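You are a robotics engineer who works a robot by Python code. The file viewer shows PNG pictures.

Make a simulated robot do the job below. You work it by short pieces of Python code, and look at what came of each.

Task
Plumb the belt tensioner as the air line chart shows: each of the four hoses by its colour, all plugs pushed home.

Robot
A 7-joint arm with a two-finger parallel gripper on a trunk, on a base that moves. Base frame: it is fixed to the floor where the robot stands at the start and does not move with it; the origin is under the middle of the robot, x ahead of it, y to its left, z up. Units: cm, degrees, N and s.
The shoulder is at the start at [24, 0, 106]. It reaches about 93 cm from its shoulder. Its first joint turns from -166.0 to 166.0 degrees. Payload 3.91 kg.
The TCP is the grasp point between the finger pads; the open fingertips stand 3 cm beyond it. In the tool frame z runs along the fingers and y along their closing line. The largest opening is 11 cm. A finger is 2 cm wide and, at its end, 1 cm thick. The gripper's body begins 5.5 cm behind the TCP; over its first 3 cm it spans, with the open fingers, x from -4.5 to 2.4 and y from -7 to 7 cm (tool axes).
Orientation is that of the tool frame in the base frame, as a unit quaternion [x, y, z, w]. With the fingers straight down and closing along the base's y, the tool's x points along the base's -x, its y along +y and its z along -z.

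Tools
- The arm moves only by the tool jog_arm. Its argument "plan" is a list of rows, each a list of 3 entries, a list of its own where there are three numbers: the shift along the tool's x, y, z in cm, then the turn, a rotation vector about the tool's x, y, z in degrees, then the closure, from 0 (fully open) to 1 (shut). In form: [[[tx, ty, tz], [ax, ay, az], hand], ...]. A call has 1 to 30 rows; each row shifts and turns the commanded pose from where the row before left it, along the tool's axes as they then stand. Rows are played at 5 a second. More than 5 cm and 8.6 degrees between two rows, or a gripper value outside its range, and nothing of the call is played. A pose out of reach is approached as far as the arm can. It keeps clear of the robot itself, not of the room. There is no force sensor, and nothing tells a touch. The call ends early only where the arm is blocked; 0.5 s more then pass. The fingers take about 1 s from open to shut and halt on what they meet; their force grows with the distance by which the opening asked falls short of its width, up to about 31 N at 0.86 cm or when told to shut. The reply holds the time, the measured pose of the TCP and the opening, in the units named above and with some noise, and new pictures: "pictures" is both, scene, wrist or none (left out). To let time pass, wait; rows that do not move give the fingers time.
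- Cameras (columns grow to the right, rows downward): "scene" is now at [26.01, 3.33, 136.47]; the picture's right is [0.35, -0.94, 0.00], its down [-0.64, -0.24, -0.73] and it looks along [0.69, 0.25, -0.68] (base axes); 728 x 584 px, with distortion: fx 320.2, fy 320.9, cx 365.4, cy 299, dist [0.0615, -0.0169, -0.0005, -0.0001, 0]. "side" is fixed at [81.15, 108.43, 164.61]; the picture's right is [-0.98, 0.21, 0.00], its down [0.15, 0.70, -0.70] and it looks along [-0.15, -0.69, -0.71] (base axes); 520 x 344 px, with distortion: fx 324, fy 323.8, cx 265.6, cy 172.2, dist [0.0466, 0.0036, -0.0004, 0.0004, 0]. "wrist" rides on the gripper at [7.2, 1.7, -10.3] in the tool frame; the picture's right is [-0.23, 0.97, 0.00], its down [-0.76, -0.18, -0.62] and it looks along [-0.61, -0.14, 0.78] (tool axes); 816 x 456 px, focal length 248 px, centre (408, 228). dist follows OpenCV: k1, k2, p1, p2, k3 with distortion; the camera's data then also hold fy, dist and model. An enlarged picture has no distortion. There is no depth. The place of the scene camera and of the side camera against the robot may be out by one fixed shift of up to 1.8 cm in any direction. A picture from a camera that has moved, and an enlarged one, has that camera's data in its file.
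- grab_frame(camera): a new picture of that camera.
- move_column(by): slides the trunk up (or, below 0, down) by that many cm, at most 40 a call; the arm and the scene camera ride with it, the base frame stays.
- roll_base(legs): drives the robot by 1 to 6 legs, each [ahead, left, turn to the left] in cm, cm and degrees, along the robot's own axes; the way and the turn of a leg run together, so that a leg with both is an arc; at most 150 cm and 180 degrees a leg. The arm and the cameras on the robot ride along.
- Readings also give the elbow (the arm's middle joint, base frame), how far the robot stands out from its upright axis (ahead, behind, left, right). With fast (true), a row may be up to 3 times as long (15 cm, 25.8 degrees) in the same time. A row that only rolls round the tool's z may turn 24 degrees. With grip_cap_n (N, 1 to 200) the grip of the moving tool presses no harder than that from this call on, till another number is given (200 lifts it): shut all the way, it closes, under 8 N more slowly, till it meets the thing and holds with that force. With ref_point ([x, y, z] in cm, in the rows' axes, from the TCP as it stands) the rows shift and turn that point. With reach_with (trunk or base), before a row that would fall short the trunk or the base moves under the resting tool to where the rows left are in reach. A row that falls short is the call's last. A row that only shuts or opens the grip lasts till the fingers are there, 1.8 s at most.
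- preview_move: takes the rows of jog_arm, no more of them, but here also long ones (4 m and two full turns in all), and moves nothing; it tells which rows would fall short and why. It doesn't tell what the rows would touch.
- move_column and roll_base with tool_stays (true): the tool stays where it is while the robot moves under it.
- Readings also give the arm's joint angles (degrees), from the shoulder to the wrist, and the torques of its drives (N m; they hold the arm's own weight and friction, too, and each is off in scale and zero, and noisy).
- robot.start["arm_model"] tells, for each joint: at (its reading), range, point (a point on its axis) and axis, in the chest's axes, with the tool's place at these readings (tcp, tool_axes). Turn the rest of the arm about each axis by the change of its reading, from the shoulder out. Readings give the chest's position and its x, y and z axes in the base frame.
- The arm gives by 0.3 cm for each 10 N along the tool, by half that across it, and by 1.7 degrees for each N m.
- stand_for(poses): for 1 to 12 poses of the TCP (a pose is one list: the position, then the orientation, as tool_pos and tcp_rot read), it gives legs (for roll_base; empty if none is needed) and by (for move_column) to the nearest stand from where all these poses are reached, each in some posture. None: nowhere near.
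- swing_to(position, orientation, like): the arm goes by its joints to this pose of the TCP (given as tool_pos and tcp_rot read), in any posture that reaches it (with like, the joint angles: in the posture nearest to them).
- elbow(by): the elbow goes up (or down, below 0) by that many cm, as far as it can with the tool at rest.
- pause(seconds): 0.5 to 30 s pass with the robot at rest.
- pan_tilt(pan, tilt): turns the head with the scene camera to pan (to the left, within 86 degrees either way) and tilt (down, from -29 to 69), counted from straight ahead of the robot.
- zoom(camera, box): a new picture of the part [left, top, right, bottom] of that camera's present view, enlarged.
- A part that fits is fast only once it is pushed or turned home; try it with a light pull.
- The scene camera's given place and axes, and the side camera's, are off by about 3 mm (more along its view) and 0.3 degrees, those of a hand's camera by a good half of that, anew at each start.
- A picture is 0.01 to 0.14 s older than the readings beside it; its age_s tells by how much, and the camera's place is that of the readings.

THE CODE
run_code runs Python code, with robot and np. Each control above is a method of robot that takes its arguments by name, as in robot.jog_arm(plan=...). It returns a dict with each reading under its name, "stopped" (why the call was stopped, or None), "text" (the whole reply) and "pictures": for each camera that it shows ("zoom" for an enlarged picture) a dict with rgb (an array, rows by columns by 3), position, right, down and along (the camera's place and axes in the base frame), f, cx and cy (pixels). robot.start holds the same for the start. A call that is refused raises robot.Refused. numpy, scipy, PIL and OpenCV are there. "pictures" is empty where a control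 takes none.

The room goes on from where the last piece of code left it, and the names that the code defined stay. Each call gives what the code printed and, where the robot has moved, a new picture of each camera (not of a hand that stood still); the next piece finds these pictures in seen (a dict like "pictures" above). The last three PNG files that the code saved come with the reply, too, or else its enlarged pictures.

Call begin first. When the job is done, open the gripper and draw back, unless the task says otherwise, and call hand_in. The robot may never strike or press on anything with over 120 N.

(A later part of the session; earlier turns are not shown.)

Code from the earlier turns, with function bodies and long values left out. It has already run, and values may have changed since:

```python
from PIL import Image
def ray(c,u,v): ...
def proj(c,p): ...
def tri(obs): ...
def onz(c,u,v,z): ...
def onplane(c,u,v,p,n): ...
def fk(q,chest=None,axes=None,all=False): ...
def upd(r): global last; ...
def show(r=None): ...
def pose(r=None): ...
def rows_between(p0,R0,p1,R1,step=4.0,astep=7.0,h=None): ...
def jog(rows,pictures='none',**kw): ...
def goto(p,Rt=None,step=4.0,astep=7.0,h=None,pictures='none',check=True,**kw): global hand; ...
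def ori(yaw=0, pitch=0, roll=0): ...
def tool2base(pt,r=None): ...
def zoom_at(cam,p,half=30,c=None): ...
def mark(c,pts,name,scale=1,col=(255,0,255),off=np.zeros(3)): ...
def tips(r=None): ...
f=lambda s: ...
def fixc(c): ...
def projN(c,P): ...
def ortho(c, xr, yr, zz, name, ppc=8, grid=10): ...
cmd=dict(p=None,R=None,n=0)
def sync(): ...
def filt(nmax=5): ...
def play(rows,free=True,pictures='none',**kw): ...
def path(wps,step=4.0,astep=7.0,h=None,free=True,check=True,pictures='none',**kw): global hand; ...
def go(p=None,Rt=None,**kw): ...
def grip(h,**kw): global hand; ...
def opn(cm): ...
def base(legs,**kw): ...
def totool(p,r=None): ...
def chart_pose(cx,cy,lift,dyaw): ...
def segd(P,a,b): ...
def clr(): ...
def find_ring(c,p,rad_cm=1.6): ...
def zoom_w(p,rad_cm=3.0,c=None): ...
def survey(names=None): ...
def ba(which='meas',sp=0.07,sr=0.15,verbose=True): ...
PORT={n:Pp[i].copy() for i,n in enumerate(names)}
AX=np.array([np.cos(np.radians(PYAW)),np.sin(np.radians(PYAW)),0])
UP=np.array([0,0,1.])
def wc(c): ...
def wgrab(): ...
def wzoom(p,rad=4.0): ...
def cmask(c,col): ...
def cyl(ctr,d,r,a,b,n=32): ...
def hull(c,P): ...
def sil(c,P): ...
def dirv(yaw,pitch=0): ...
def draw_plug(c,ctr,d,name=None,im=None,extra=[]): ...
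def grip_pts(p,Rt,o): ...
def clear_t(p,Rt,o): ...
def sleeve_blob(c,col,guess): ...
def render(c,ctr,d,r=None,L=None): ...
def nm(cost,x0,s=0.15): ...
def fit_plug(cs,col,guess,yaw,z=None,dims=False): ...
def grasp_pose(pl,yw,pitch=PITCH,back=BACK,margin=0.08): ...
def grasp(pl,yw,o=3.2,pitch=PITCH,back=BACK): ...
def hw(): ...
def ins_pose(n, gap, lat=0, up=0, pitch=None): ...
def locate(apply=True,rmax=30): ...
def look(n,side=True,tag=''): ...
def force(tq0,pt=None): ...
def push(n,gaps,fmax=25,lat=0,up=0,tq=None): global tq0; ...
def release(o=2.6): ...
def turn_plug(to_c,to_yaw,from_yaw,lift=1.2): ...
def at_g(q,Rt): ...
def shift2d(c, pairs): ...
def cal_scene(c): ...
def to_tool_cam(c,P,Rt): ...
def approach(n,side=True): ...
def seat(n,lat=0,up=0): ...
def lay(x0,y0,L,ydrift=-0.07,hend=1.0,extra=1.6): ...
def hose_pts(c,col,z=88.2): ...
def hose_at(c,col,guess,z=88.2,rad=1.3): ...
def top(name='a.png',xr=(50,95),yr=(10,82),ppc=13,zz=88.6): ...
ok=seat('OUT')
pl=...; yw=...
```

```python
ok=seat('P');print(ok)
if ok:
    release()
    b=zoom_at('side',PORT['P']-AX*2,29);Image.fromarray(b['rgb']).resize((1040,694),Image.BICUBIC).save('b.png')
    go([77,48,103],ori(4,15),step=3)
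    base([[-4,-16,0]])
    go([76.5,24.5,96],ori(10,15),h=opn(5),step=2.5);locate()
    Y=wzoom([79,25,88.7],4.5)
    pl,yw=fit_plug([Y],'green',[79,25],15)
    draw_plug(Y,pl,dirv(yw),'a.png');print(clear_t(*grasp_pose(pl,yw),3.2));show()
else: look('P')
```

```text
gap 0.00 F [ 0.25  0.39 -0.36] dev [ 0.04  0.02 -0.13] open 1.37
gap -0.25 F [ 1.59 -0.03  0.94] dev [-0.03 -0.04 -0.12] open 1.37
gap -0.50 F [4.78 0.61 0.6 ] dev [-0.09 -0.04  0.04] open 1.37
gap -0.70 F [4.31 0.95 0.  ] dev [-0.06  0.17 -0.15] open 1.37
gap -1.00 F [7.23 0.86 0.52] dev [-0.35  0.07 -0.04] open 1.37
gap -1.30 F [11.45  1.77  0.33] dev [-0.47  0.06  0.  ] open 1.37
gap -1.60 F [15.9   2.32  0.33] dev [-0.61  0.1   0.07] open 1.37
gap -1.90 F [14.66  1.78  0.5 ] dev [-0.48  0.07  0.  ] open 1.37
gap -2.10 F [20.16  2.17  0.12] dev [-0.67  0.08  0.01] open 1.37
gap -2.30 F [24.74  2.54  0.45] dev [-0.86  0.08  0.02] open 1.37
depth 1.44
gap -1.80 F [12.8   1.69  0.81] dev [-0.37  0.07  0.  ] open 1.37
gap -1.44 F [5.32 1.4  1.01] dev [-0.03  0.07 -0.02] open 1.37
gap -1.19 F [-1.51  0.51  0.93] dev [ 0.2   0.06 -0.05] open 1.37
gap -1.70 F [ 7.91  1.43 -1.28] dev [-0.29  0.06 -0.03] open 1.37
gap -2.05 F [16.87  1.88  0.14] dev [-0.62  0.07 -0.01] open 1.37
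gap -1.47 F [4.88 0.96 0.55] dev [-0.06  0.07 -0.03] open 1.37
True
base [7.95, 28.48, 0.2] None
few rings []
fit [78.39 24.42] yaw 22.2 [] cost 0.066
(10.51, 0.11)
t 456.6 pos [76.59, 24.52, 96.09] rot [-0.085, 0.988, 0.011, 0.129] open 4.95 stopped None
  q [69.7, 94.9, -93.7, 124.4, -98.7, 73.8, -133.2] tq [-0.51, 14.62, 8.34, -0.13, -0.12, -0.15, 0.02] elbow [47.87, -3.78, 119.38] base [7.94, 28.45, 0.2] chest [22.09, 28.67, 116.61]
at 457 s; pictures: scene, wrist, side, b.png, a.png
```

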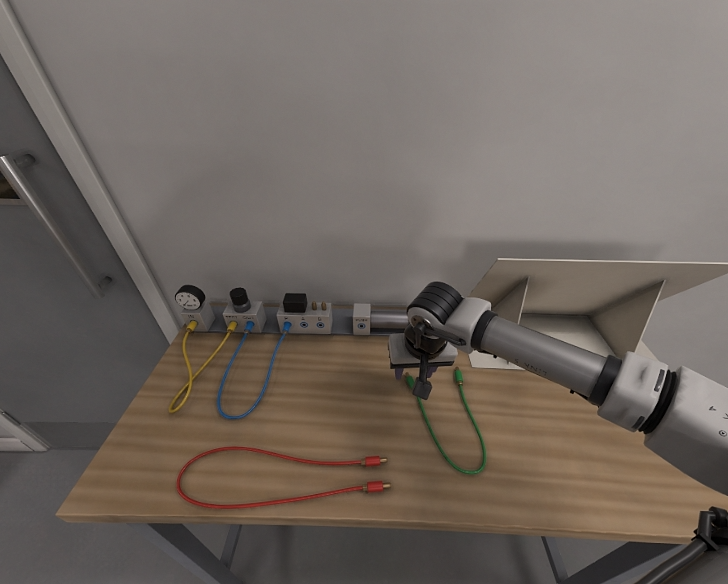

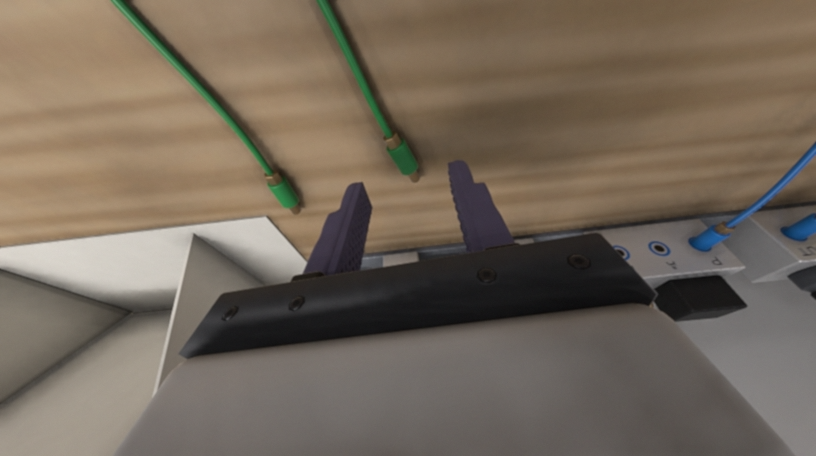

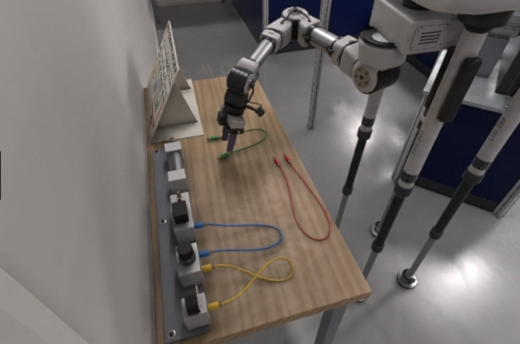

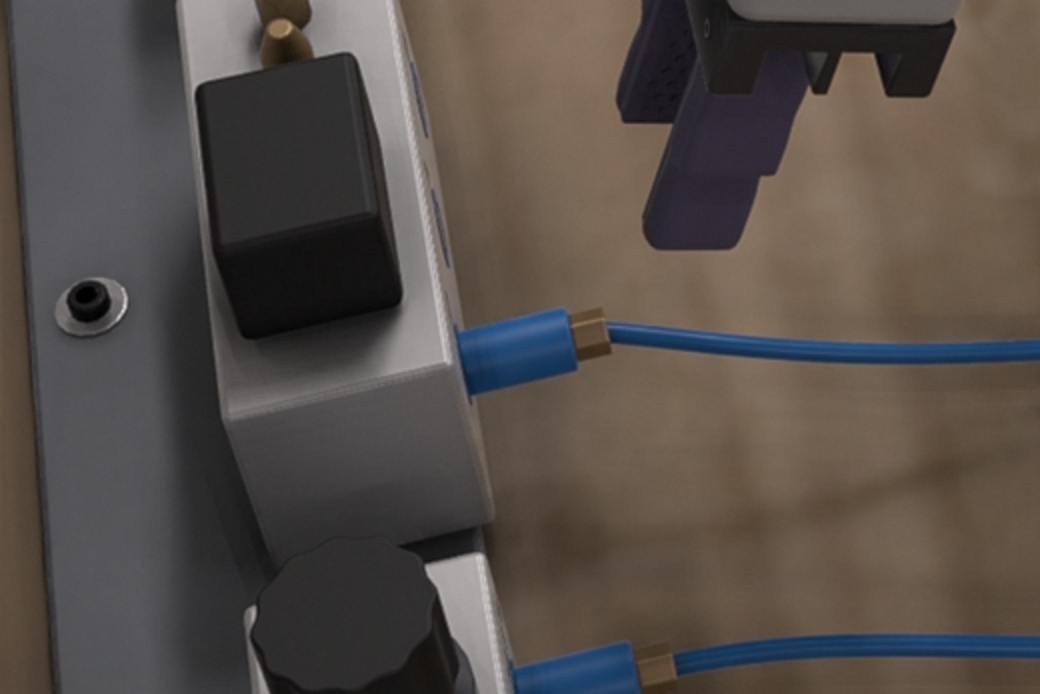

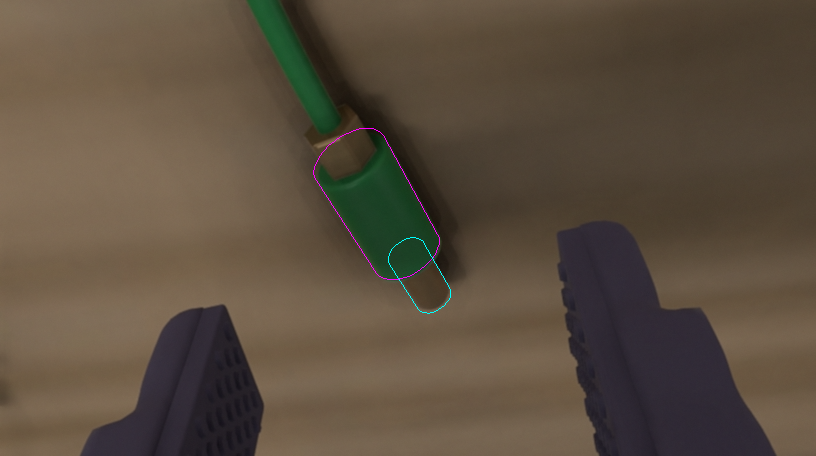

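```python
grasp(pl,yw)
p,Rt=ins_pose('B',6)
path([(cmd['p']+UP*2,None),([78,36,94.3],ori(10,20)),(p,Rt)],step=1.2,astep=4)
top('c.png')
def approach(n,side=True,lift=1.5):
    p,Rt=ins_pose(n,2.5)
    path(([(cmd['p']+UP*lift,None)] if lift else [])+[(p,Rt)],step=1.5,astep=6);locate()
    go(*ins_pose(n,0.6),step=0.7,free=False);locate()
    go(*ins_pose(n,0.25),step=0.4,free=False);show()
    return look(n,side)
H=approach('B',lift=0)
```

```text
t 458.8 pos [77.36, 24.02, 91.17] rot [-0.19, 0.966, 0.034, 0.171] open 3.14 stopped None
  q [72.9, 90.2, -99.0, 124.2, -105.5, 65.3, -147.4] tq [-0.57, 13.74, 8.16, 0.43, -0.24, -0.41, -0.05] elbow [46.16, -4.47, 115.77] base [7.95, 28.45, 0.2] chest [21.97, 28.69, 116.12]
t 461.3 pos [77.27, 24.03, 91.26] rot [-0.19, 0.966, 0.034, 0.171] open 1.35 stopped None
  q [72.9, 90.2, -99.1, 124.1, -105.7, 65.2, -147.4] tq [-0.24, 14.23, 8.39, 0.65, -0.17, -0.33, -0.01] elbow [46.16, -4.47, 115.77] base [7.94, 28.45, 0.2] chest [21.97, 28.68, 116.12]
{'c': array([-0.23,  0.  ,  2.75]), 'd': array([-0.94, -0.  ,  0.34])}
locate ['A', 'PUSH'] err [-0.05  0.01  0.04 -0.04 -0.01  0.02] cost 0.2
locate ['A', 'PUSH'] err [ 0.03  0.    0.01 -0.07 -0.01  0.05] cost 0.2
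t 469.0 pos [86.45, 46.35, 94.46] rot [-0.036, 0.984, 0.007, 0.173] open 1.34 stopped None
  q [31.6, 92.3, -94.7, 102.6, -107.5, 77.6, -110.1] tq [-0.41, 16.99, 9.11, 0.02, -0.38, -0.25, -0.02] elbow [64.64, 13.04, 117.06] base [7.94, 28.45, 0.2] chest [22.02, 28.74, 115.66]
at 469 s; pictures: scene, wrist, side, c.png, a.png, b.png
```

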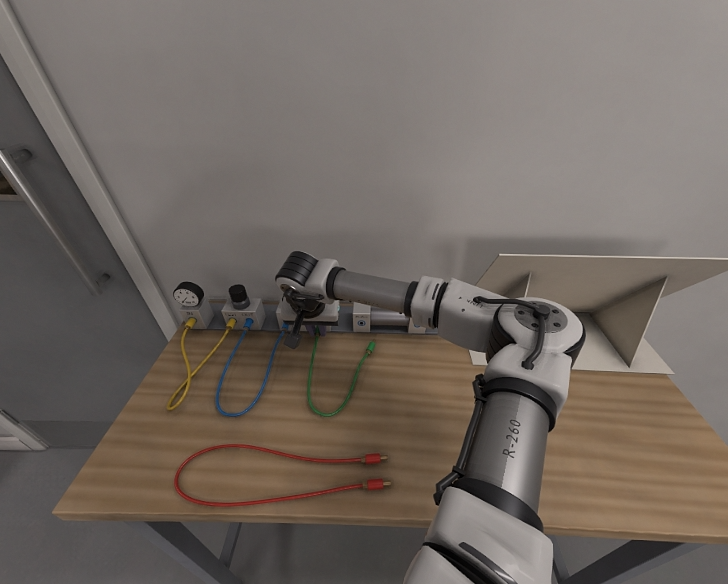

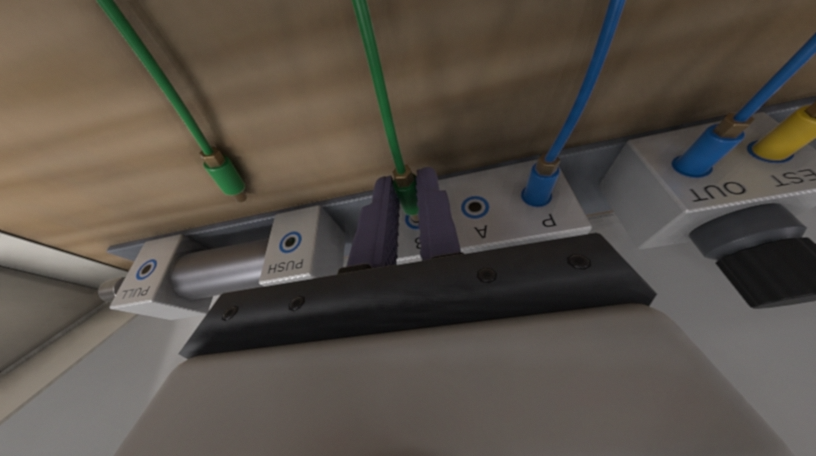

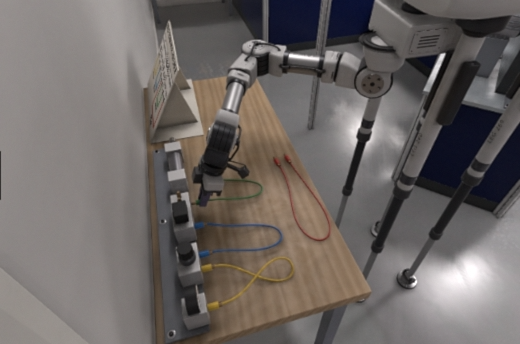

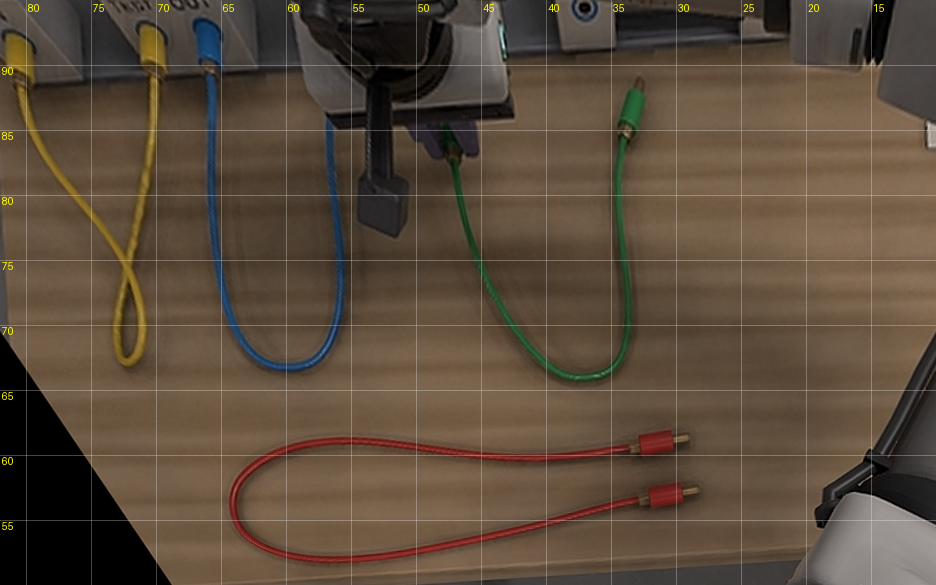

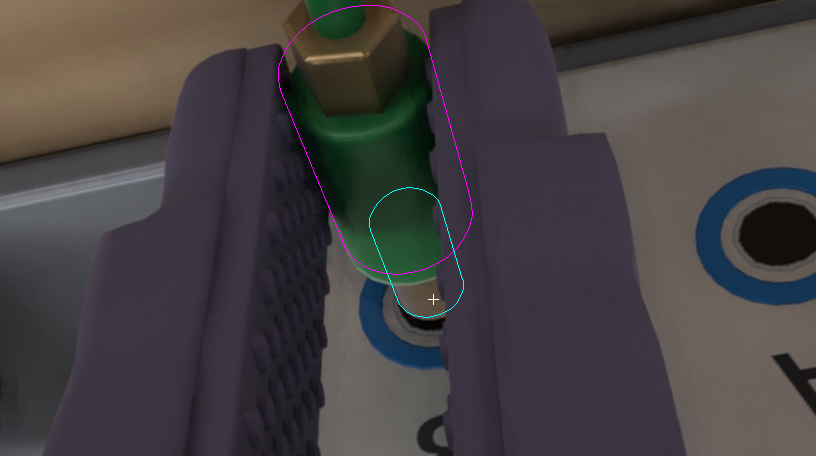

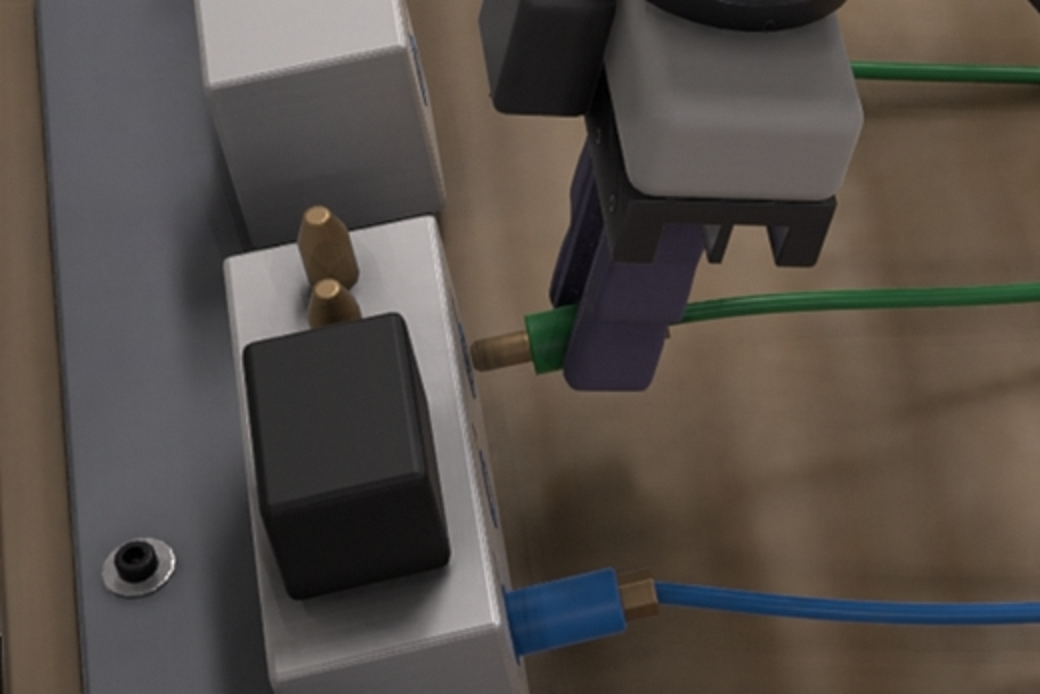

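```python
go(*ins_pose('B',0.25,0,-0.06),step=0.4,free=False)
ok=seat('B',up=-0.06);print(ok)
if ok:
    release()
    b=zoom_at('side',PORT['B']-AX*2,29);Image.fromarray(b['rgb']).resize((1040,694),Image.BICUBIC).save('b.png')
    go([83,34,96],ori(0,18),h=opn(5),step=2.5);upd(robot.pause(seconds=1))
    Y=wzoom([87,33,88.7],4.5)
    pl,yw=fit_plug([Y],'green',[87,33],-10)
    draw_plug(Y,pl,dirv(yw),'a.png');print(clear_t(*grasp_pose(pl,yw),3.2))
else: look('B')
```

```text
gap 0.00 F [ 0.42  0.27 -0.8 ] dev [-0.22 -0.    0.05] open 1.34
gap -0.25 F [ 3.27  0.05 -0.56] dev [-0.09  0.08  0.04] open 1.34
gap -0.50 F [5.18 0.12 0.01] dev [-0.26 -0.02  0.03] open 1.34
gap -0.70 F [ 4.27  0.19 -0.16] dev [-0.14 -0.    0.05] open 1.34
gap -1.00 F [8.61 0.64 0.65] dev [-0.25  0.03  0.19] open 1.34
gap -1.30 F [12.2   1.29  0.22] dev [-0.52 -0.04  0.17] open 1.35
gap -1.60 F [12.2   1.43 -0.08] dev [-0.38  0.07  0.05] open 1.35
gap -1.90 F [15.24  2.1  -0.07] dev [-0.74 -0.03  0.16] open 1.35
gap -2.10 F [20.19  1.74  0.25] dev [-0.93 -0.03  0.17] open 1.35
gap -2.30 F [24.92  1.87  0.3 ] dev [-1.11 -0.03  0.18] open 1.35
depth 1.19
gap -1.80 F [13.01  1.94  0.99] dev [-0.62 -0.03  0.15] open 1.35
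gap -1.19 F [-1.91 -0.56  0.53] dev [ 0.04 -0.04  0.01] open 1.35
gap -0.94 F [-9.48 -1.89  0.61] dev [ 0.26 -0.05 -0.02] open 1.35
gap -1.70 F [ 9.78  1.52 -0.41] dev [-0.46 -0.04  0.03] open 1.35
gap -2.05 F [17.01  1.64 -0.49] dev [-0.78 -0.04  0.06] open 1.35
gap -1.22 F [-2.12 -0.6  -0.21] dev [ 0.01 -0.05  0.01] open 1.35
True
fit [86.35 32.79] yaw -15.9 [] cost 0.092
(1.71, 0.11)
at 490 s; pictures: scene, wrist, side, b.png, a.png
```

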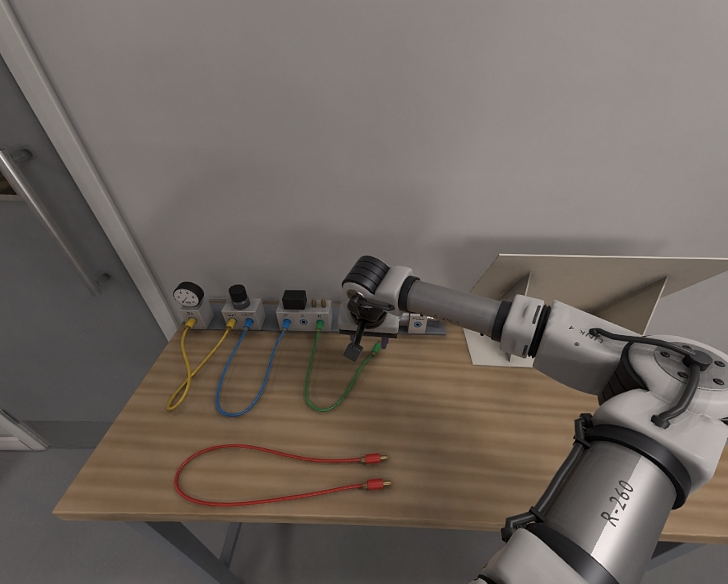

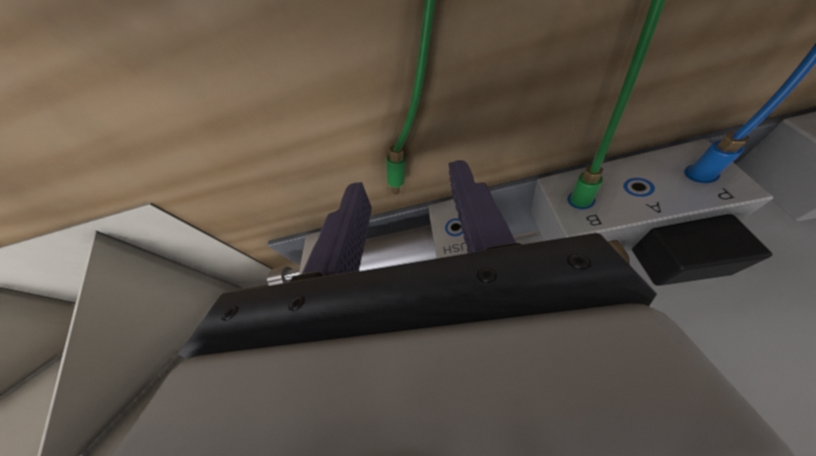

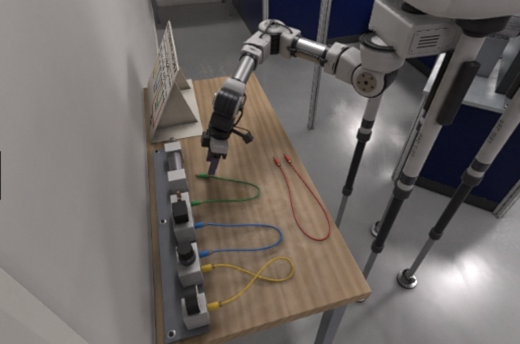

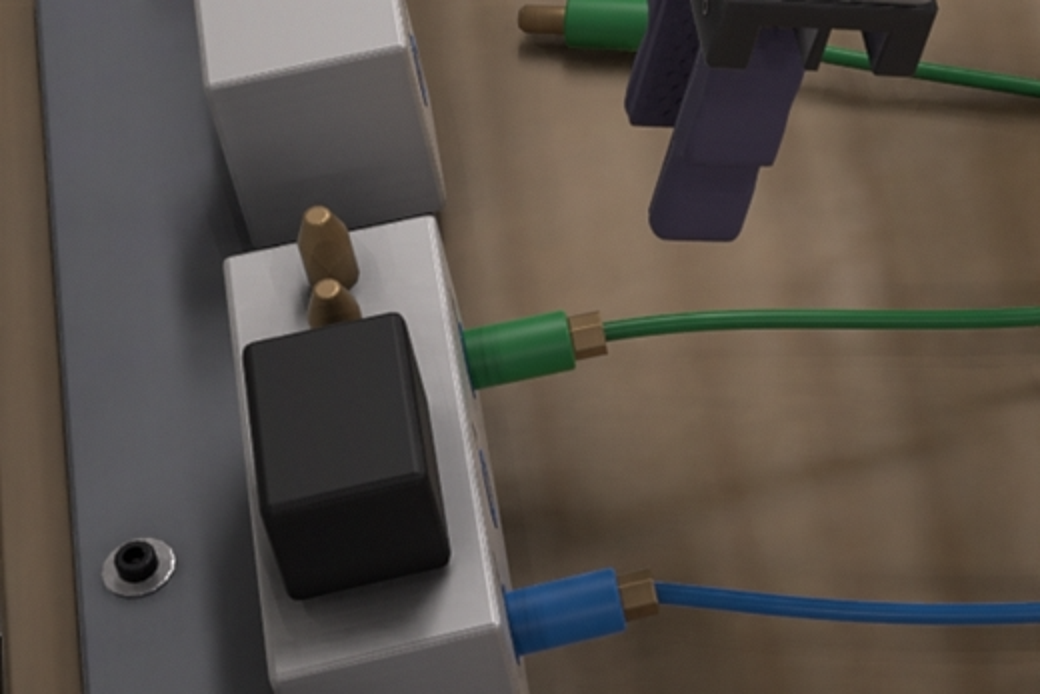

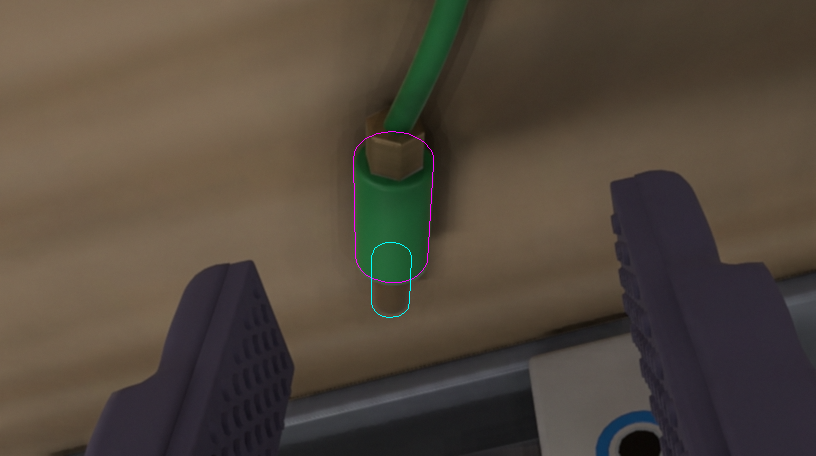

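```python
grasp(pl,yw)
H=approach('PUSH')
```

```text
t 491.7 pos [85.12, 33.06, 91.36] rot [0.137, 0.975, -0.023, 0.172] open 3.23 stopped None
  q [46.9, 92.3, -99.5, 109.8, -111.1, 77.1, -96.8] tq [-0.34, 16.26, 8.66, -0.21, -0.41, -0.12, -0.03] elbow [58.97, 5.07, 116.76] base [7.94, 28.45, 0.2] chest [22.08, 28.65, 115.79]
t 494.1 pos [85.12, 33.06, 91.35] rot [0.137, 0.975, -0.023, 0.172] open 1.35 stopped None
  q [46.9, 92.3, -99.5, 109.8, -111.1, 77.1, -96.8] tq [-0.31, 16.41, 8.77, 0.06, -0.35, -0.07, 0.0] elbow [58.97, 5.07, 116.76] base [7.94, 28.45, 0.2] chest [22.07, 28.65, 115.79]
{'c': array([-0.24,  0.  ,  2.8 ]), 'd': array([-0.94,  0.  ,  0.34])}
locate ['A', 'B', 'PULL'] err [-0.04  0.    0.   -0.07 -0.    0.01] cost 0.6
locate ['A', 'PULL'] err [ 0.01 -0.05 -0.12 -0.02  0.01 -0.  ] cost 0.4
t 497.0 pos [87.2, 36.48, 94.58] rot [-0.037, 0.984, 0.005, 0.173] open 1.35 stopped None
  q [44.5, 94.7, -96.2, 106.4, -104.9, 72.6, -118.7] tq [-0.38, 17.37, 9.15, -0.41, -0.3, -0.13, 0.03] elbow [60.06, 6.43, 118.33] base [7.94, 28.45, 0.2] chest [22.08, 28.65, 115.79]
at 497 s; pictures: scene, wrist, side, a.png, b.png
```

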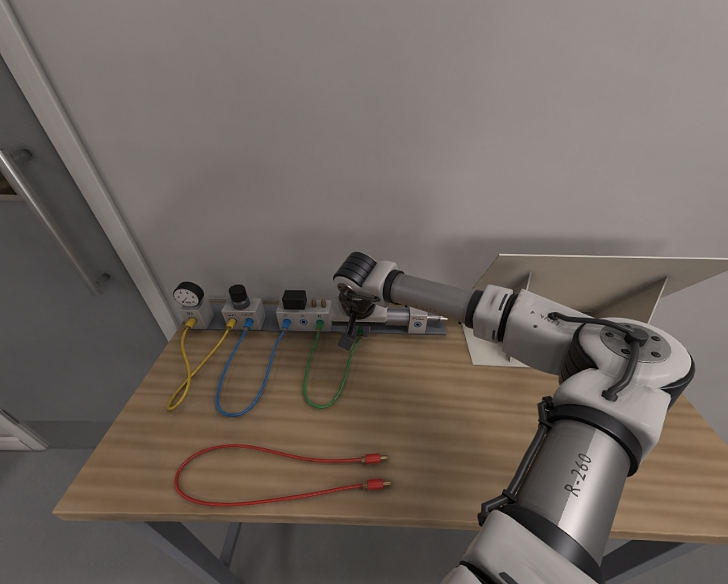

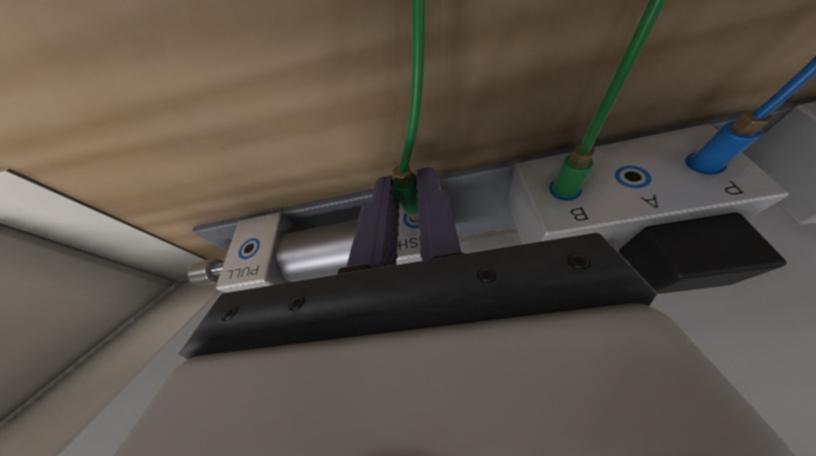

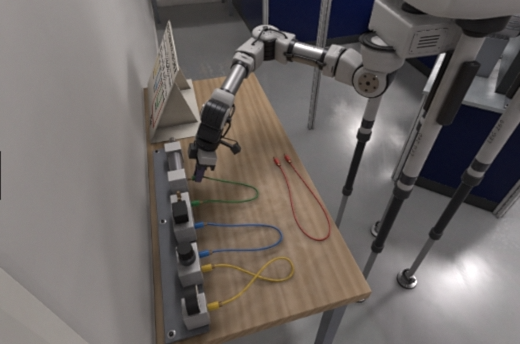

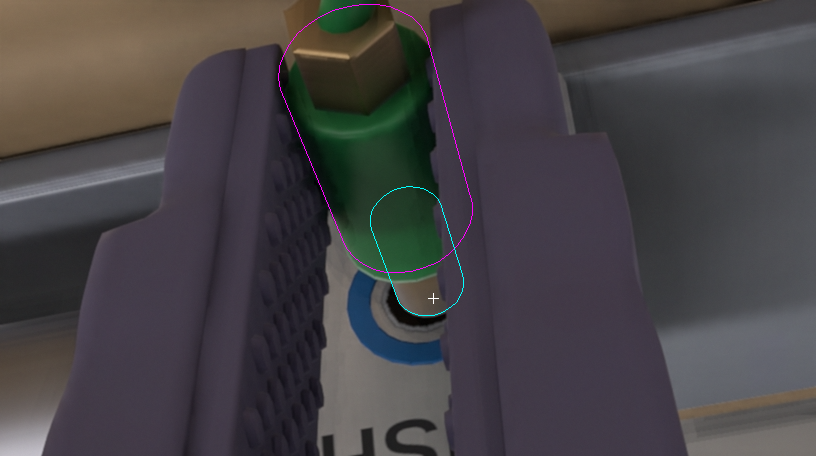

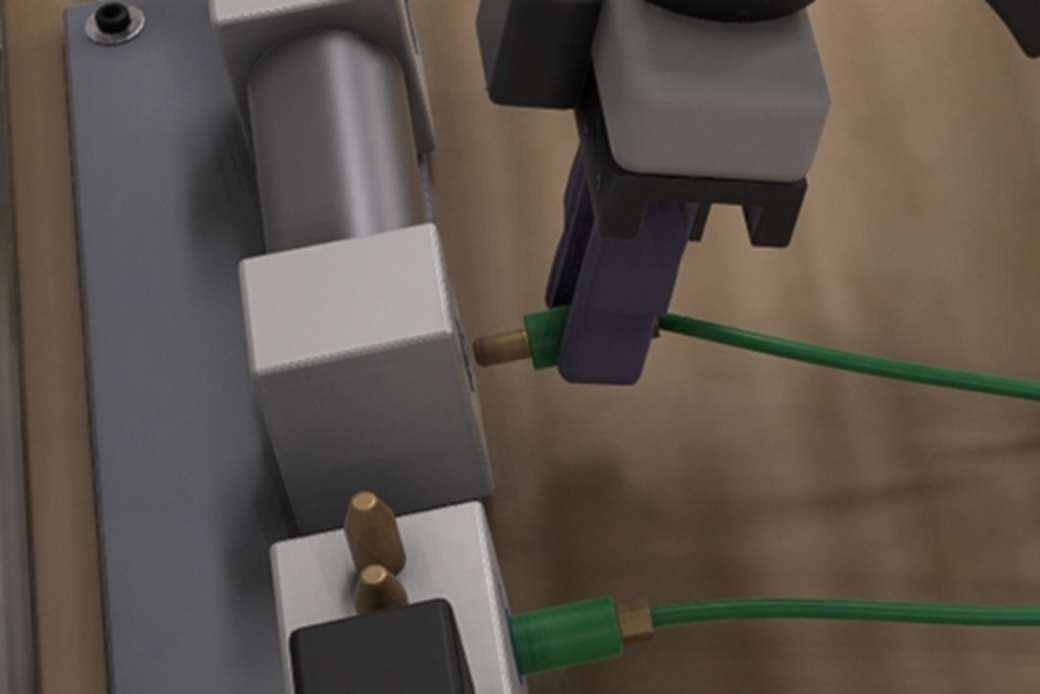

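```python
locate(apply=False)
go(*ins_pose('PUSH',0.2,-0.12,-0.08),step=0.4,free=False)
H=look('PUSH')
```

```text
locate ['A', 'PULL'] err [-0.05  0.07  0.09 -0.01 -0.01  0.03] cost 0.4
at 497 s; pictures: scene, wrist, side, a.png, b.png
```

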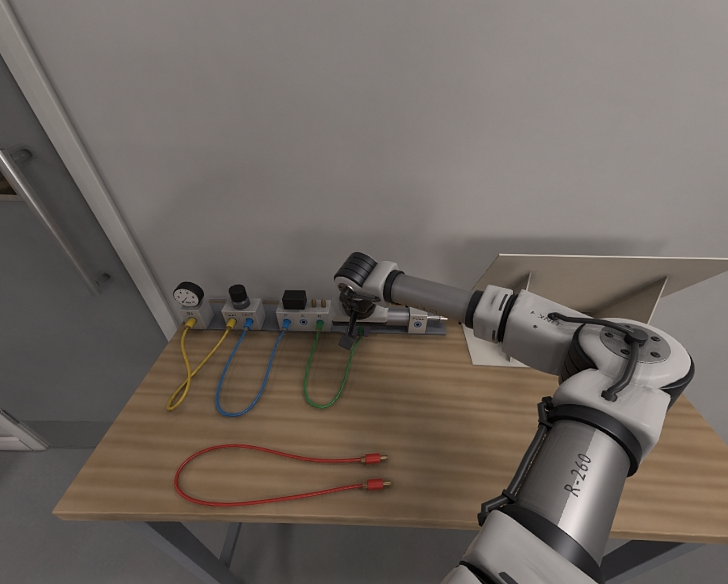

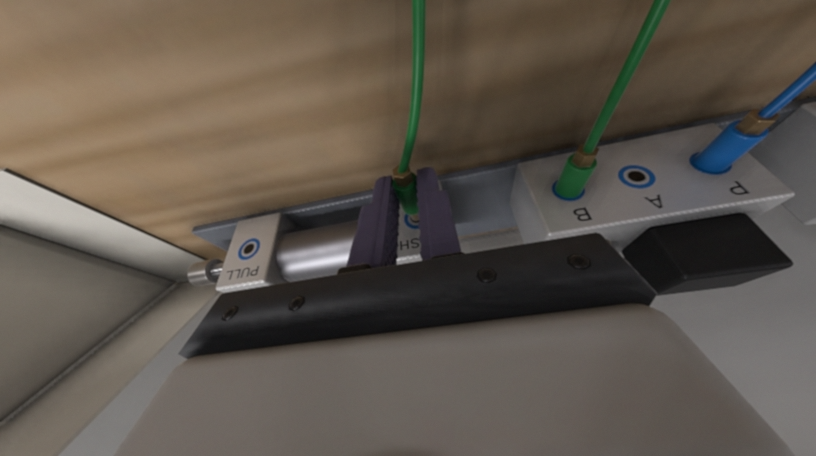

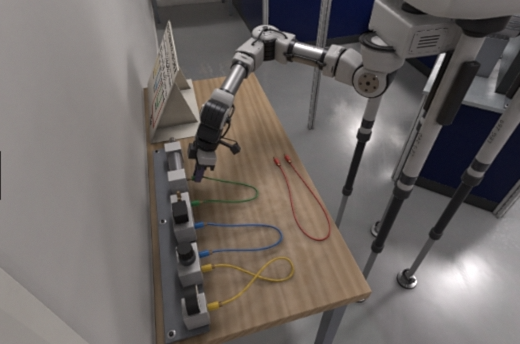

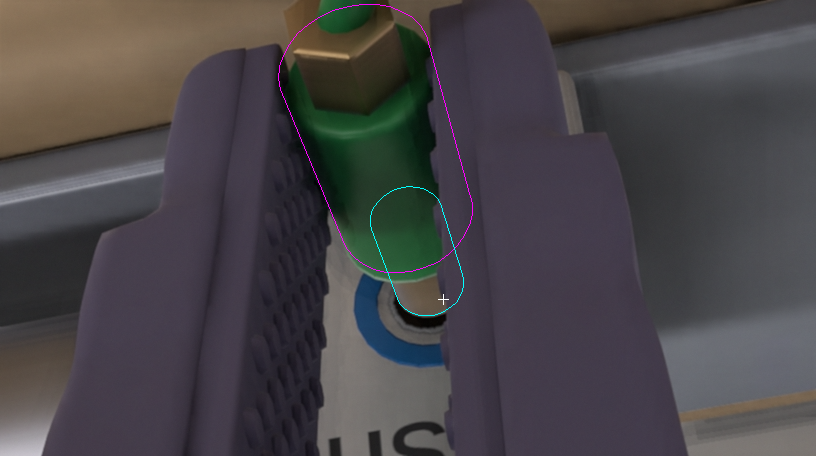

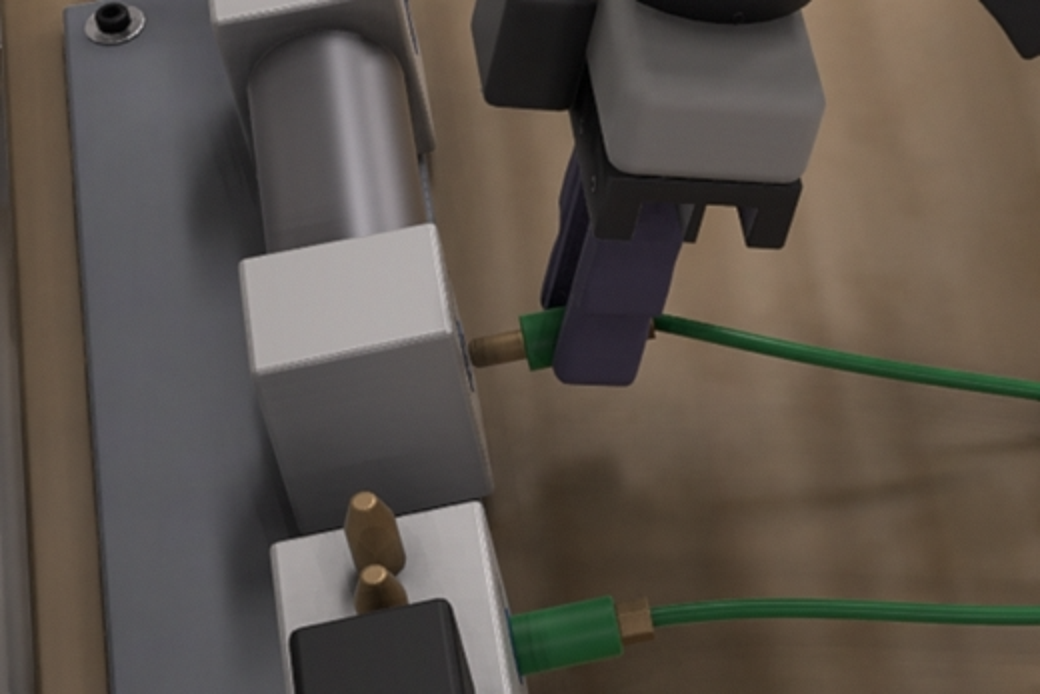

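```python
ok=seat('PUSH',lat=-0.12,up=-0.08);print(ok)
if ok:
    release()
    b=zoom_at('side',PORT['PUSH']-AX*2,29);Image.fromarray(b['rgb']).resize((1040,694),Image.BICUBIC).save('b.png')
    go([76,33,104],ori(-30,10),step=3)
    base([[-5,0,0]])
    go([60.5,33.5,97],ori(-85,12),h=opn(6),step=2.5)
    Y=wzoom([60,31.5,88.7],4.5)
    pl,yw=fit_plug([Y],'red',[61,31.5],-85)
    pl2,yw2=fit_plug([Y],'red',[57,30.7],-85)
    draw_plug(Y,pl2,dirv(yw2),'a.png',draw_plug(Y,pl,dirv(yw)));show()
else: look('PUSH')
```

```text
gap 0.00 F [-0.49 -0.36  0.57] dev [-0.03  0.04  0.11] open 1.35
gap -0.25 F [1.39 0.01 0.14] dev [-0.15  0.05  0.08] open 1.35
gap -0.50 F [ 3.42 -0.84  2.84] dev [-0.2   0.09  0.03] open 1.35
gap -0.70 F [ 4.11 -0.94  2.21] dev [-0.18  0.09  0.12] open 1.35
gap -1.00 F [ 7.67 -1.16 -0.37] dev [-0.24  0.07  0.04] open 1.35
gap -1.30 F [12.04 -0.79 -0.22] dev [-0.47  0.11  0.04] open 1.35
gap -1.60 F [14.81 -0.99  0.78] dev [-0.64  0.13  0.03] open 1.35
gap -1.90 F [13.96 -0.31  0.31] dev [-0.55  0.17  0.04] open 1.35
gap -2.10 F [17.45 -0.26  1.8 ] dev [-0.74  0.17  0.05] open 1.35
gap -2.30 F [22.24  0.11  0.82] dev [-0.93  0.18  0.06] open 1.35
depth 1.37
gap -1.80 F [12.12 -0.67  1.59] dev [-0.44  0.18  0.04] open 1.35
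gap -1.37 F [ 0.96 -0.36  3.29] dev [-0.04  0.18  0.  ] open 1.35
gap -1.12 F [-4.48 -0.79  3.51] dev [ 0.2   0.17 -0.01] open 1.35
gap -1.70 F [6.54 0.73 2.81] dev [-0.36  0.18  0.02] open 1.35
gap -2.05 F [17.45  1.87 -0.05] dev [-0.69  0.18  0.04] open 1.35
gap -1.40 F [2.43 0.23 1.56] dev [-0.07  0.17  0.  ] open 1.35
True
base [2.66, 28.66, 0.3] None
fit [61.61 31.37] yaw -79.1 [] cost 0.054
fit [57.68 30.64] yaw -79.2 [] cost 0.058
t 517.2 pos [60.46, 33.52, 96.95] rot [0.673, 0.732, -0.072, 0.078] open 5.95 stopped None
  q [51.3, 104.6, -95.8, 134.4, -86.1, 87.7, -12.7] tq [-0.06, 12.52, 7.19, -1.2, 0.06, 0.19, -0.07] elbow [51.59, 4.05, 125.17] base [2.64, 28.66, 0.3] chest [17.03, 28.64, 116.65]
at 517 s; pictures: scene, wrist, side, b.png, a.png
```

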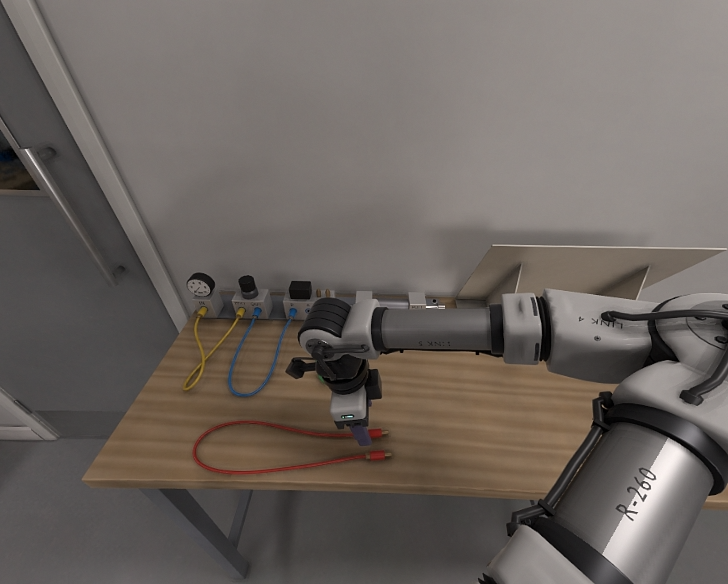

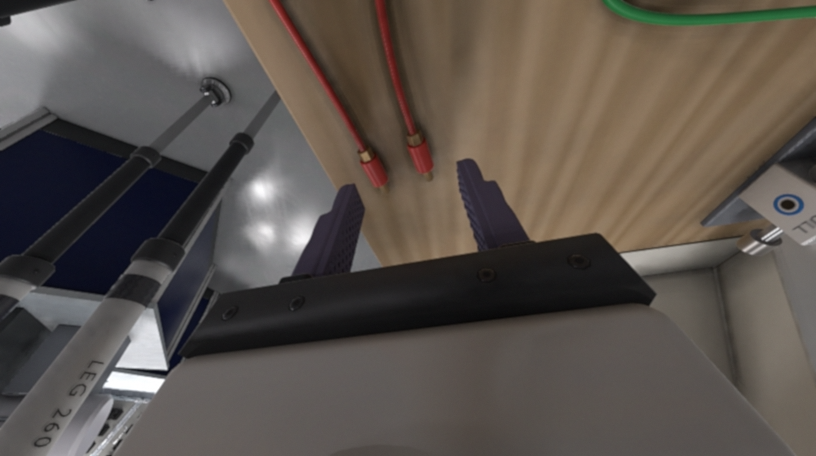

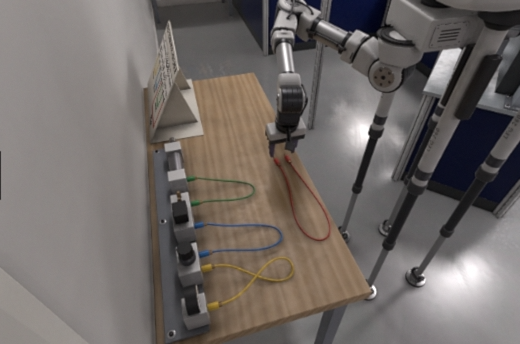

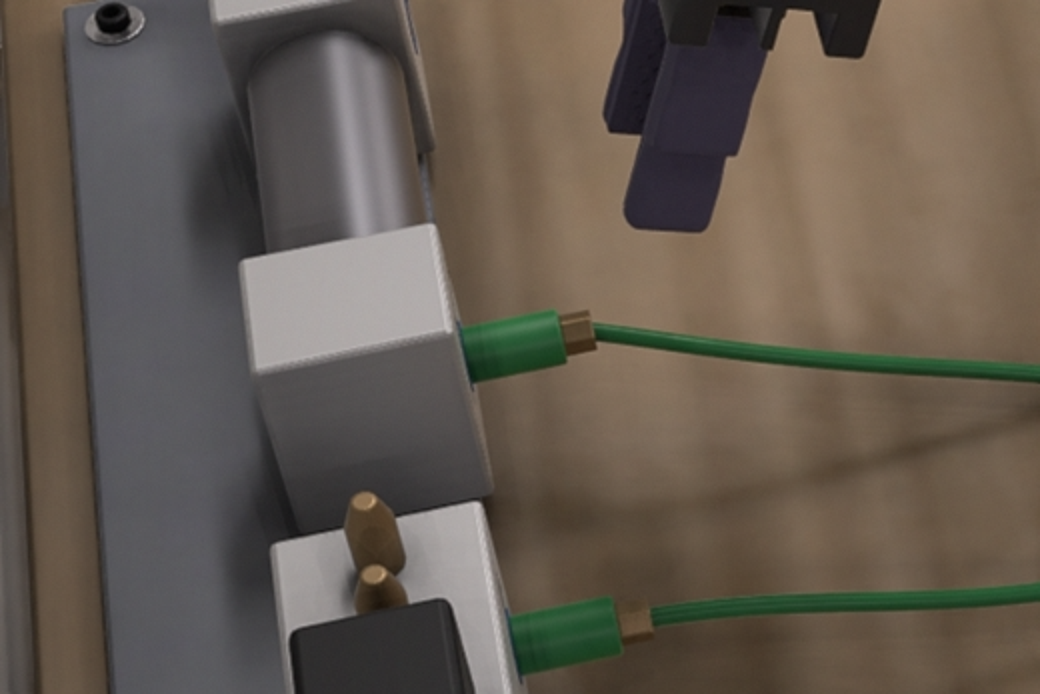

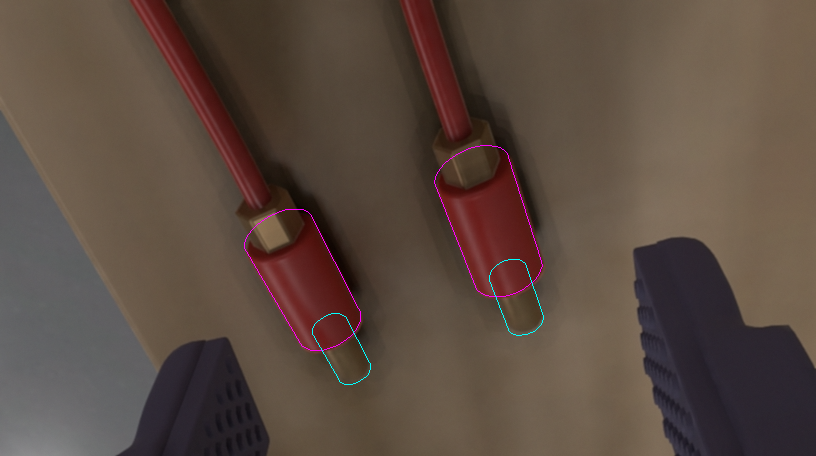

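```python
grasp(pl,yw,o=3.0)
path([(cmd['p']+UP*2+[0.5,0,0],None),([68,33,96],ori(-70,20)),([73,37,98],ori(-55,20))],step=1.2,astep=3);upd(robot.pause(seconds=1));show()
```

```text
t 519.4 pos [61.33, 32.46, 91.16] rot [0.628, 0.759, -0.108, 0.133] open 3.03 stopped None
  q [45.3, 103.1, -107.4, 133.0, -97.1, 87.7, -13.4] tq [-0.41, 13.97, 6.95, -0.1, -0.1, 0.27, 0.02] elbow [54.52, 5.95, 123.8] base [2.63, 28.66, 0.3] chest [17.03, 28.64, 116.64]
t 521.7 pos [61.33, 32.47, 91.18] rot [0.628, 0.759, -0.109, 0.133] open 1.36 stopped None
  q [45.3, 103.1, -107.4, 132.9, -97.0, 87.7, -13.5] tq [-0.3, 13.73, 6.77, -0.08, -0.07, 0.35, -0.01] elbow [54.52, 5.95, 123.8] base [2.63, 28.66, 0.3] chest [17.02, 28.64, 116.65]
{'c': array([-0.24,  0.  ,  2.75]), 'd': array([-0.94,  0.  ,  0.34])}
t 526.1 pos [73.01, 36.99, 97.95] rot [0.457, 0.873, -0.082, 0.152] open 1.36 stopped None
  q [38.4, 106.3, -100.0, 115.5, -94.2, 87.5, -48.0] tq [-0.22, 15.42, 8.09, -1.58, -0.26, 0.24, -0.02] elbow [56.41, 10.04, 126.23] base [2.63, 28.66, 0.3] chest [17.03, 28.64, 116.71]
at 526 s; pictures: scene, wrist, side
```

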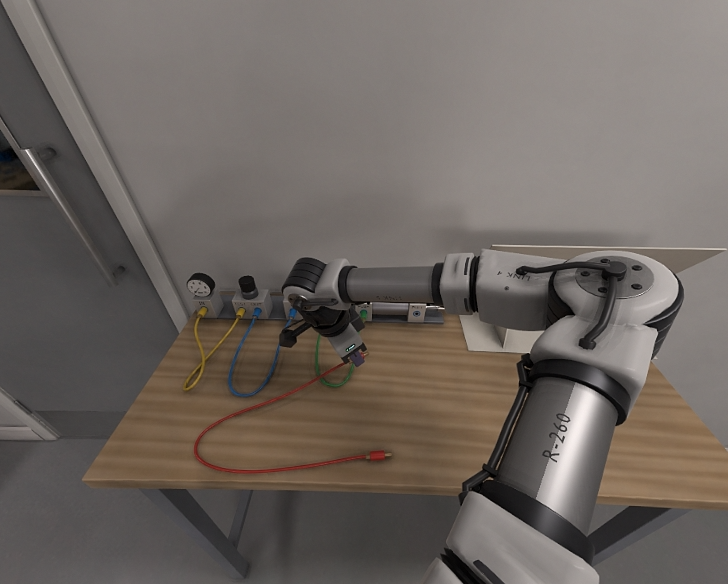

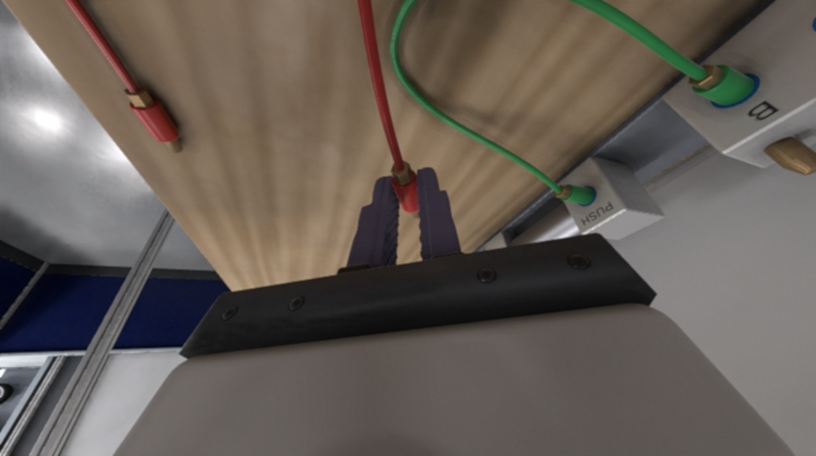

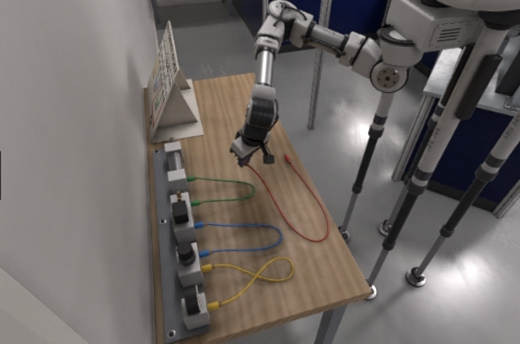

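```python
p,Rt=ins_pose('A',3.0)
path([([79,43,98.5],ori(-35,20)),([82.5,49.5,98],ori(-8,20)),(p+UP*2.0,Rt)],step=1.2,astep=3);upd(robot.pause(seconds=0.5));show()
H=approach('A',lift=0)
```

```text
t 531.4 pos [83.41, 50.19, 96.38] rot [-0.036, 0.984, 0.007, 0.174] open 1.36 stopped None
  q [23.9, 100.2, -101.1, 95.4, -100.1, 70.7, -109.2] tq [-0.3, 18.96, 8.8, -1.48, -0.32, -0.15, -0.02] elbow [60.95, 17.62, 122.64] base [2.63, 28.66, 0.3] chest [17.03, 28.64, 116.71]
few rings []
few rings []
t 534.0 pos [86.28, 50.38, 94.42] rot [-0.036, 0.984, 0.007, 0.174] open 1.36 stopped None
  q [21.4, 97.1, -102.0, 88.5, -101.2, 69.5, -113.1] tq [-0.3, 19.04, 8.87, -1.22, -0.29, -0.26, -0.03] elbow [61.81, 18.94, 120.41] base [2.64, 28.66, 0.3] chest [17.11, 28.75, 116.75]
at 534 s; pictures: scene, wrist, side, a.png, b.png
```

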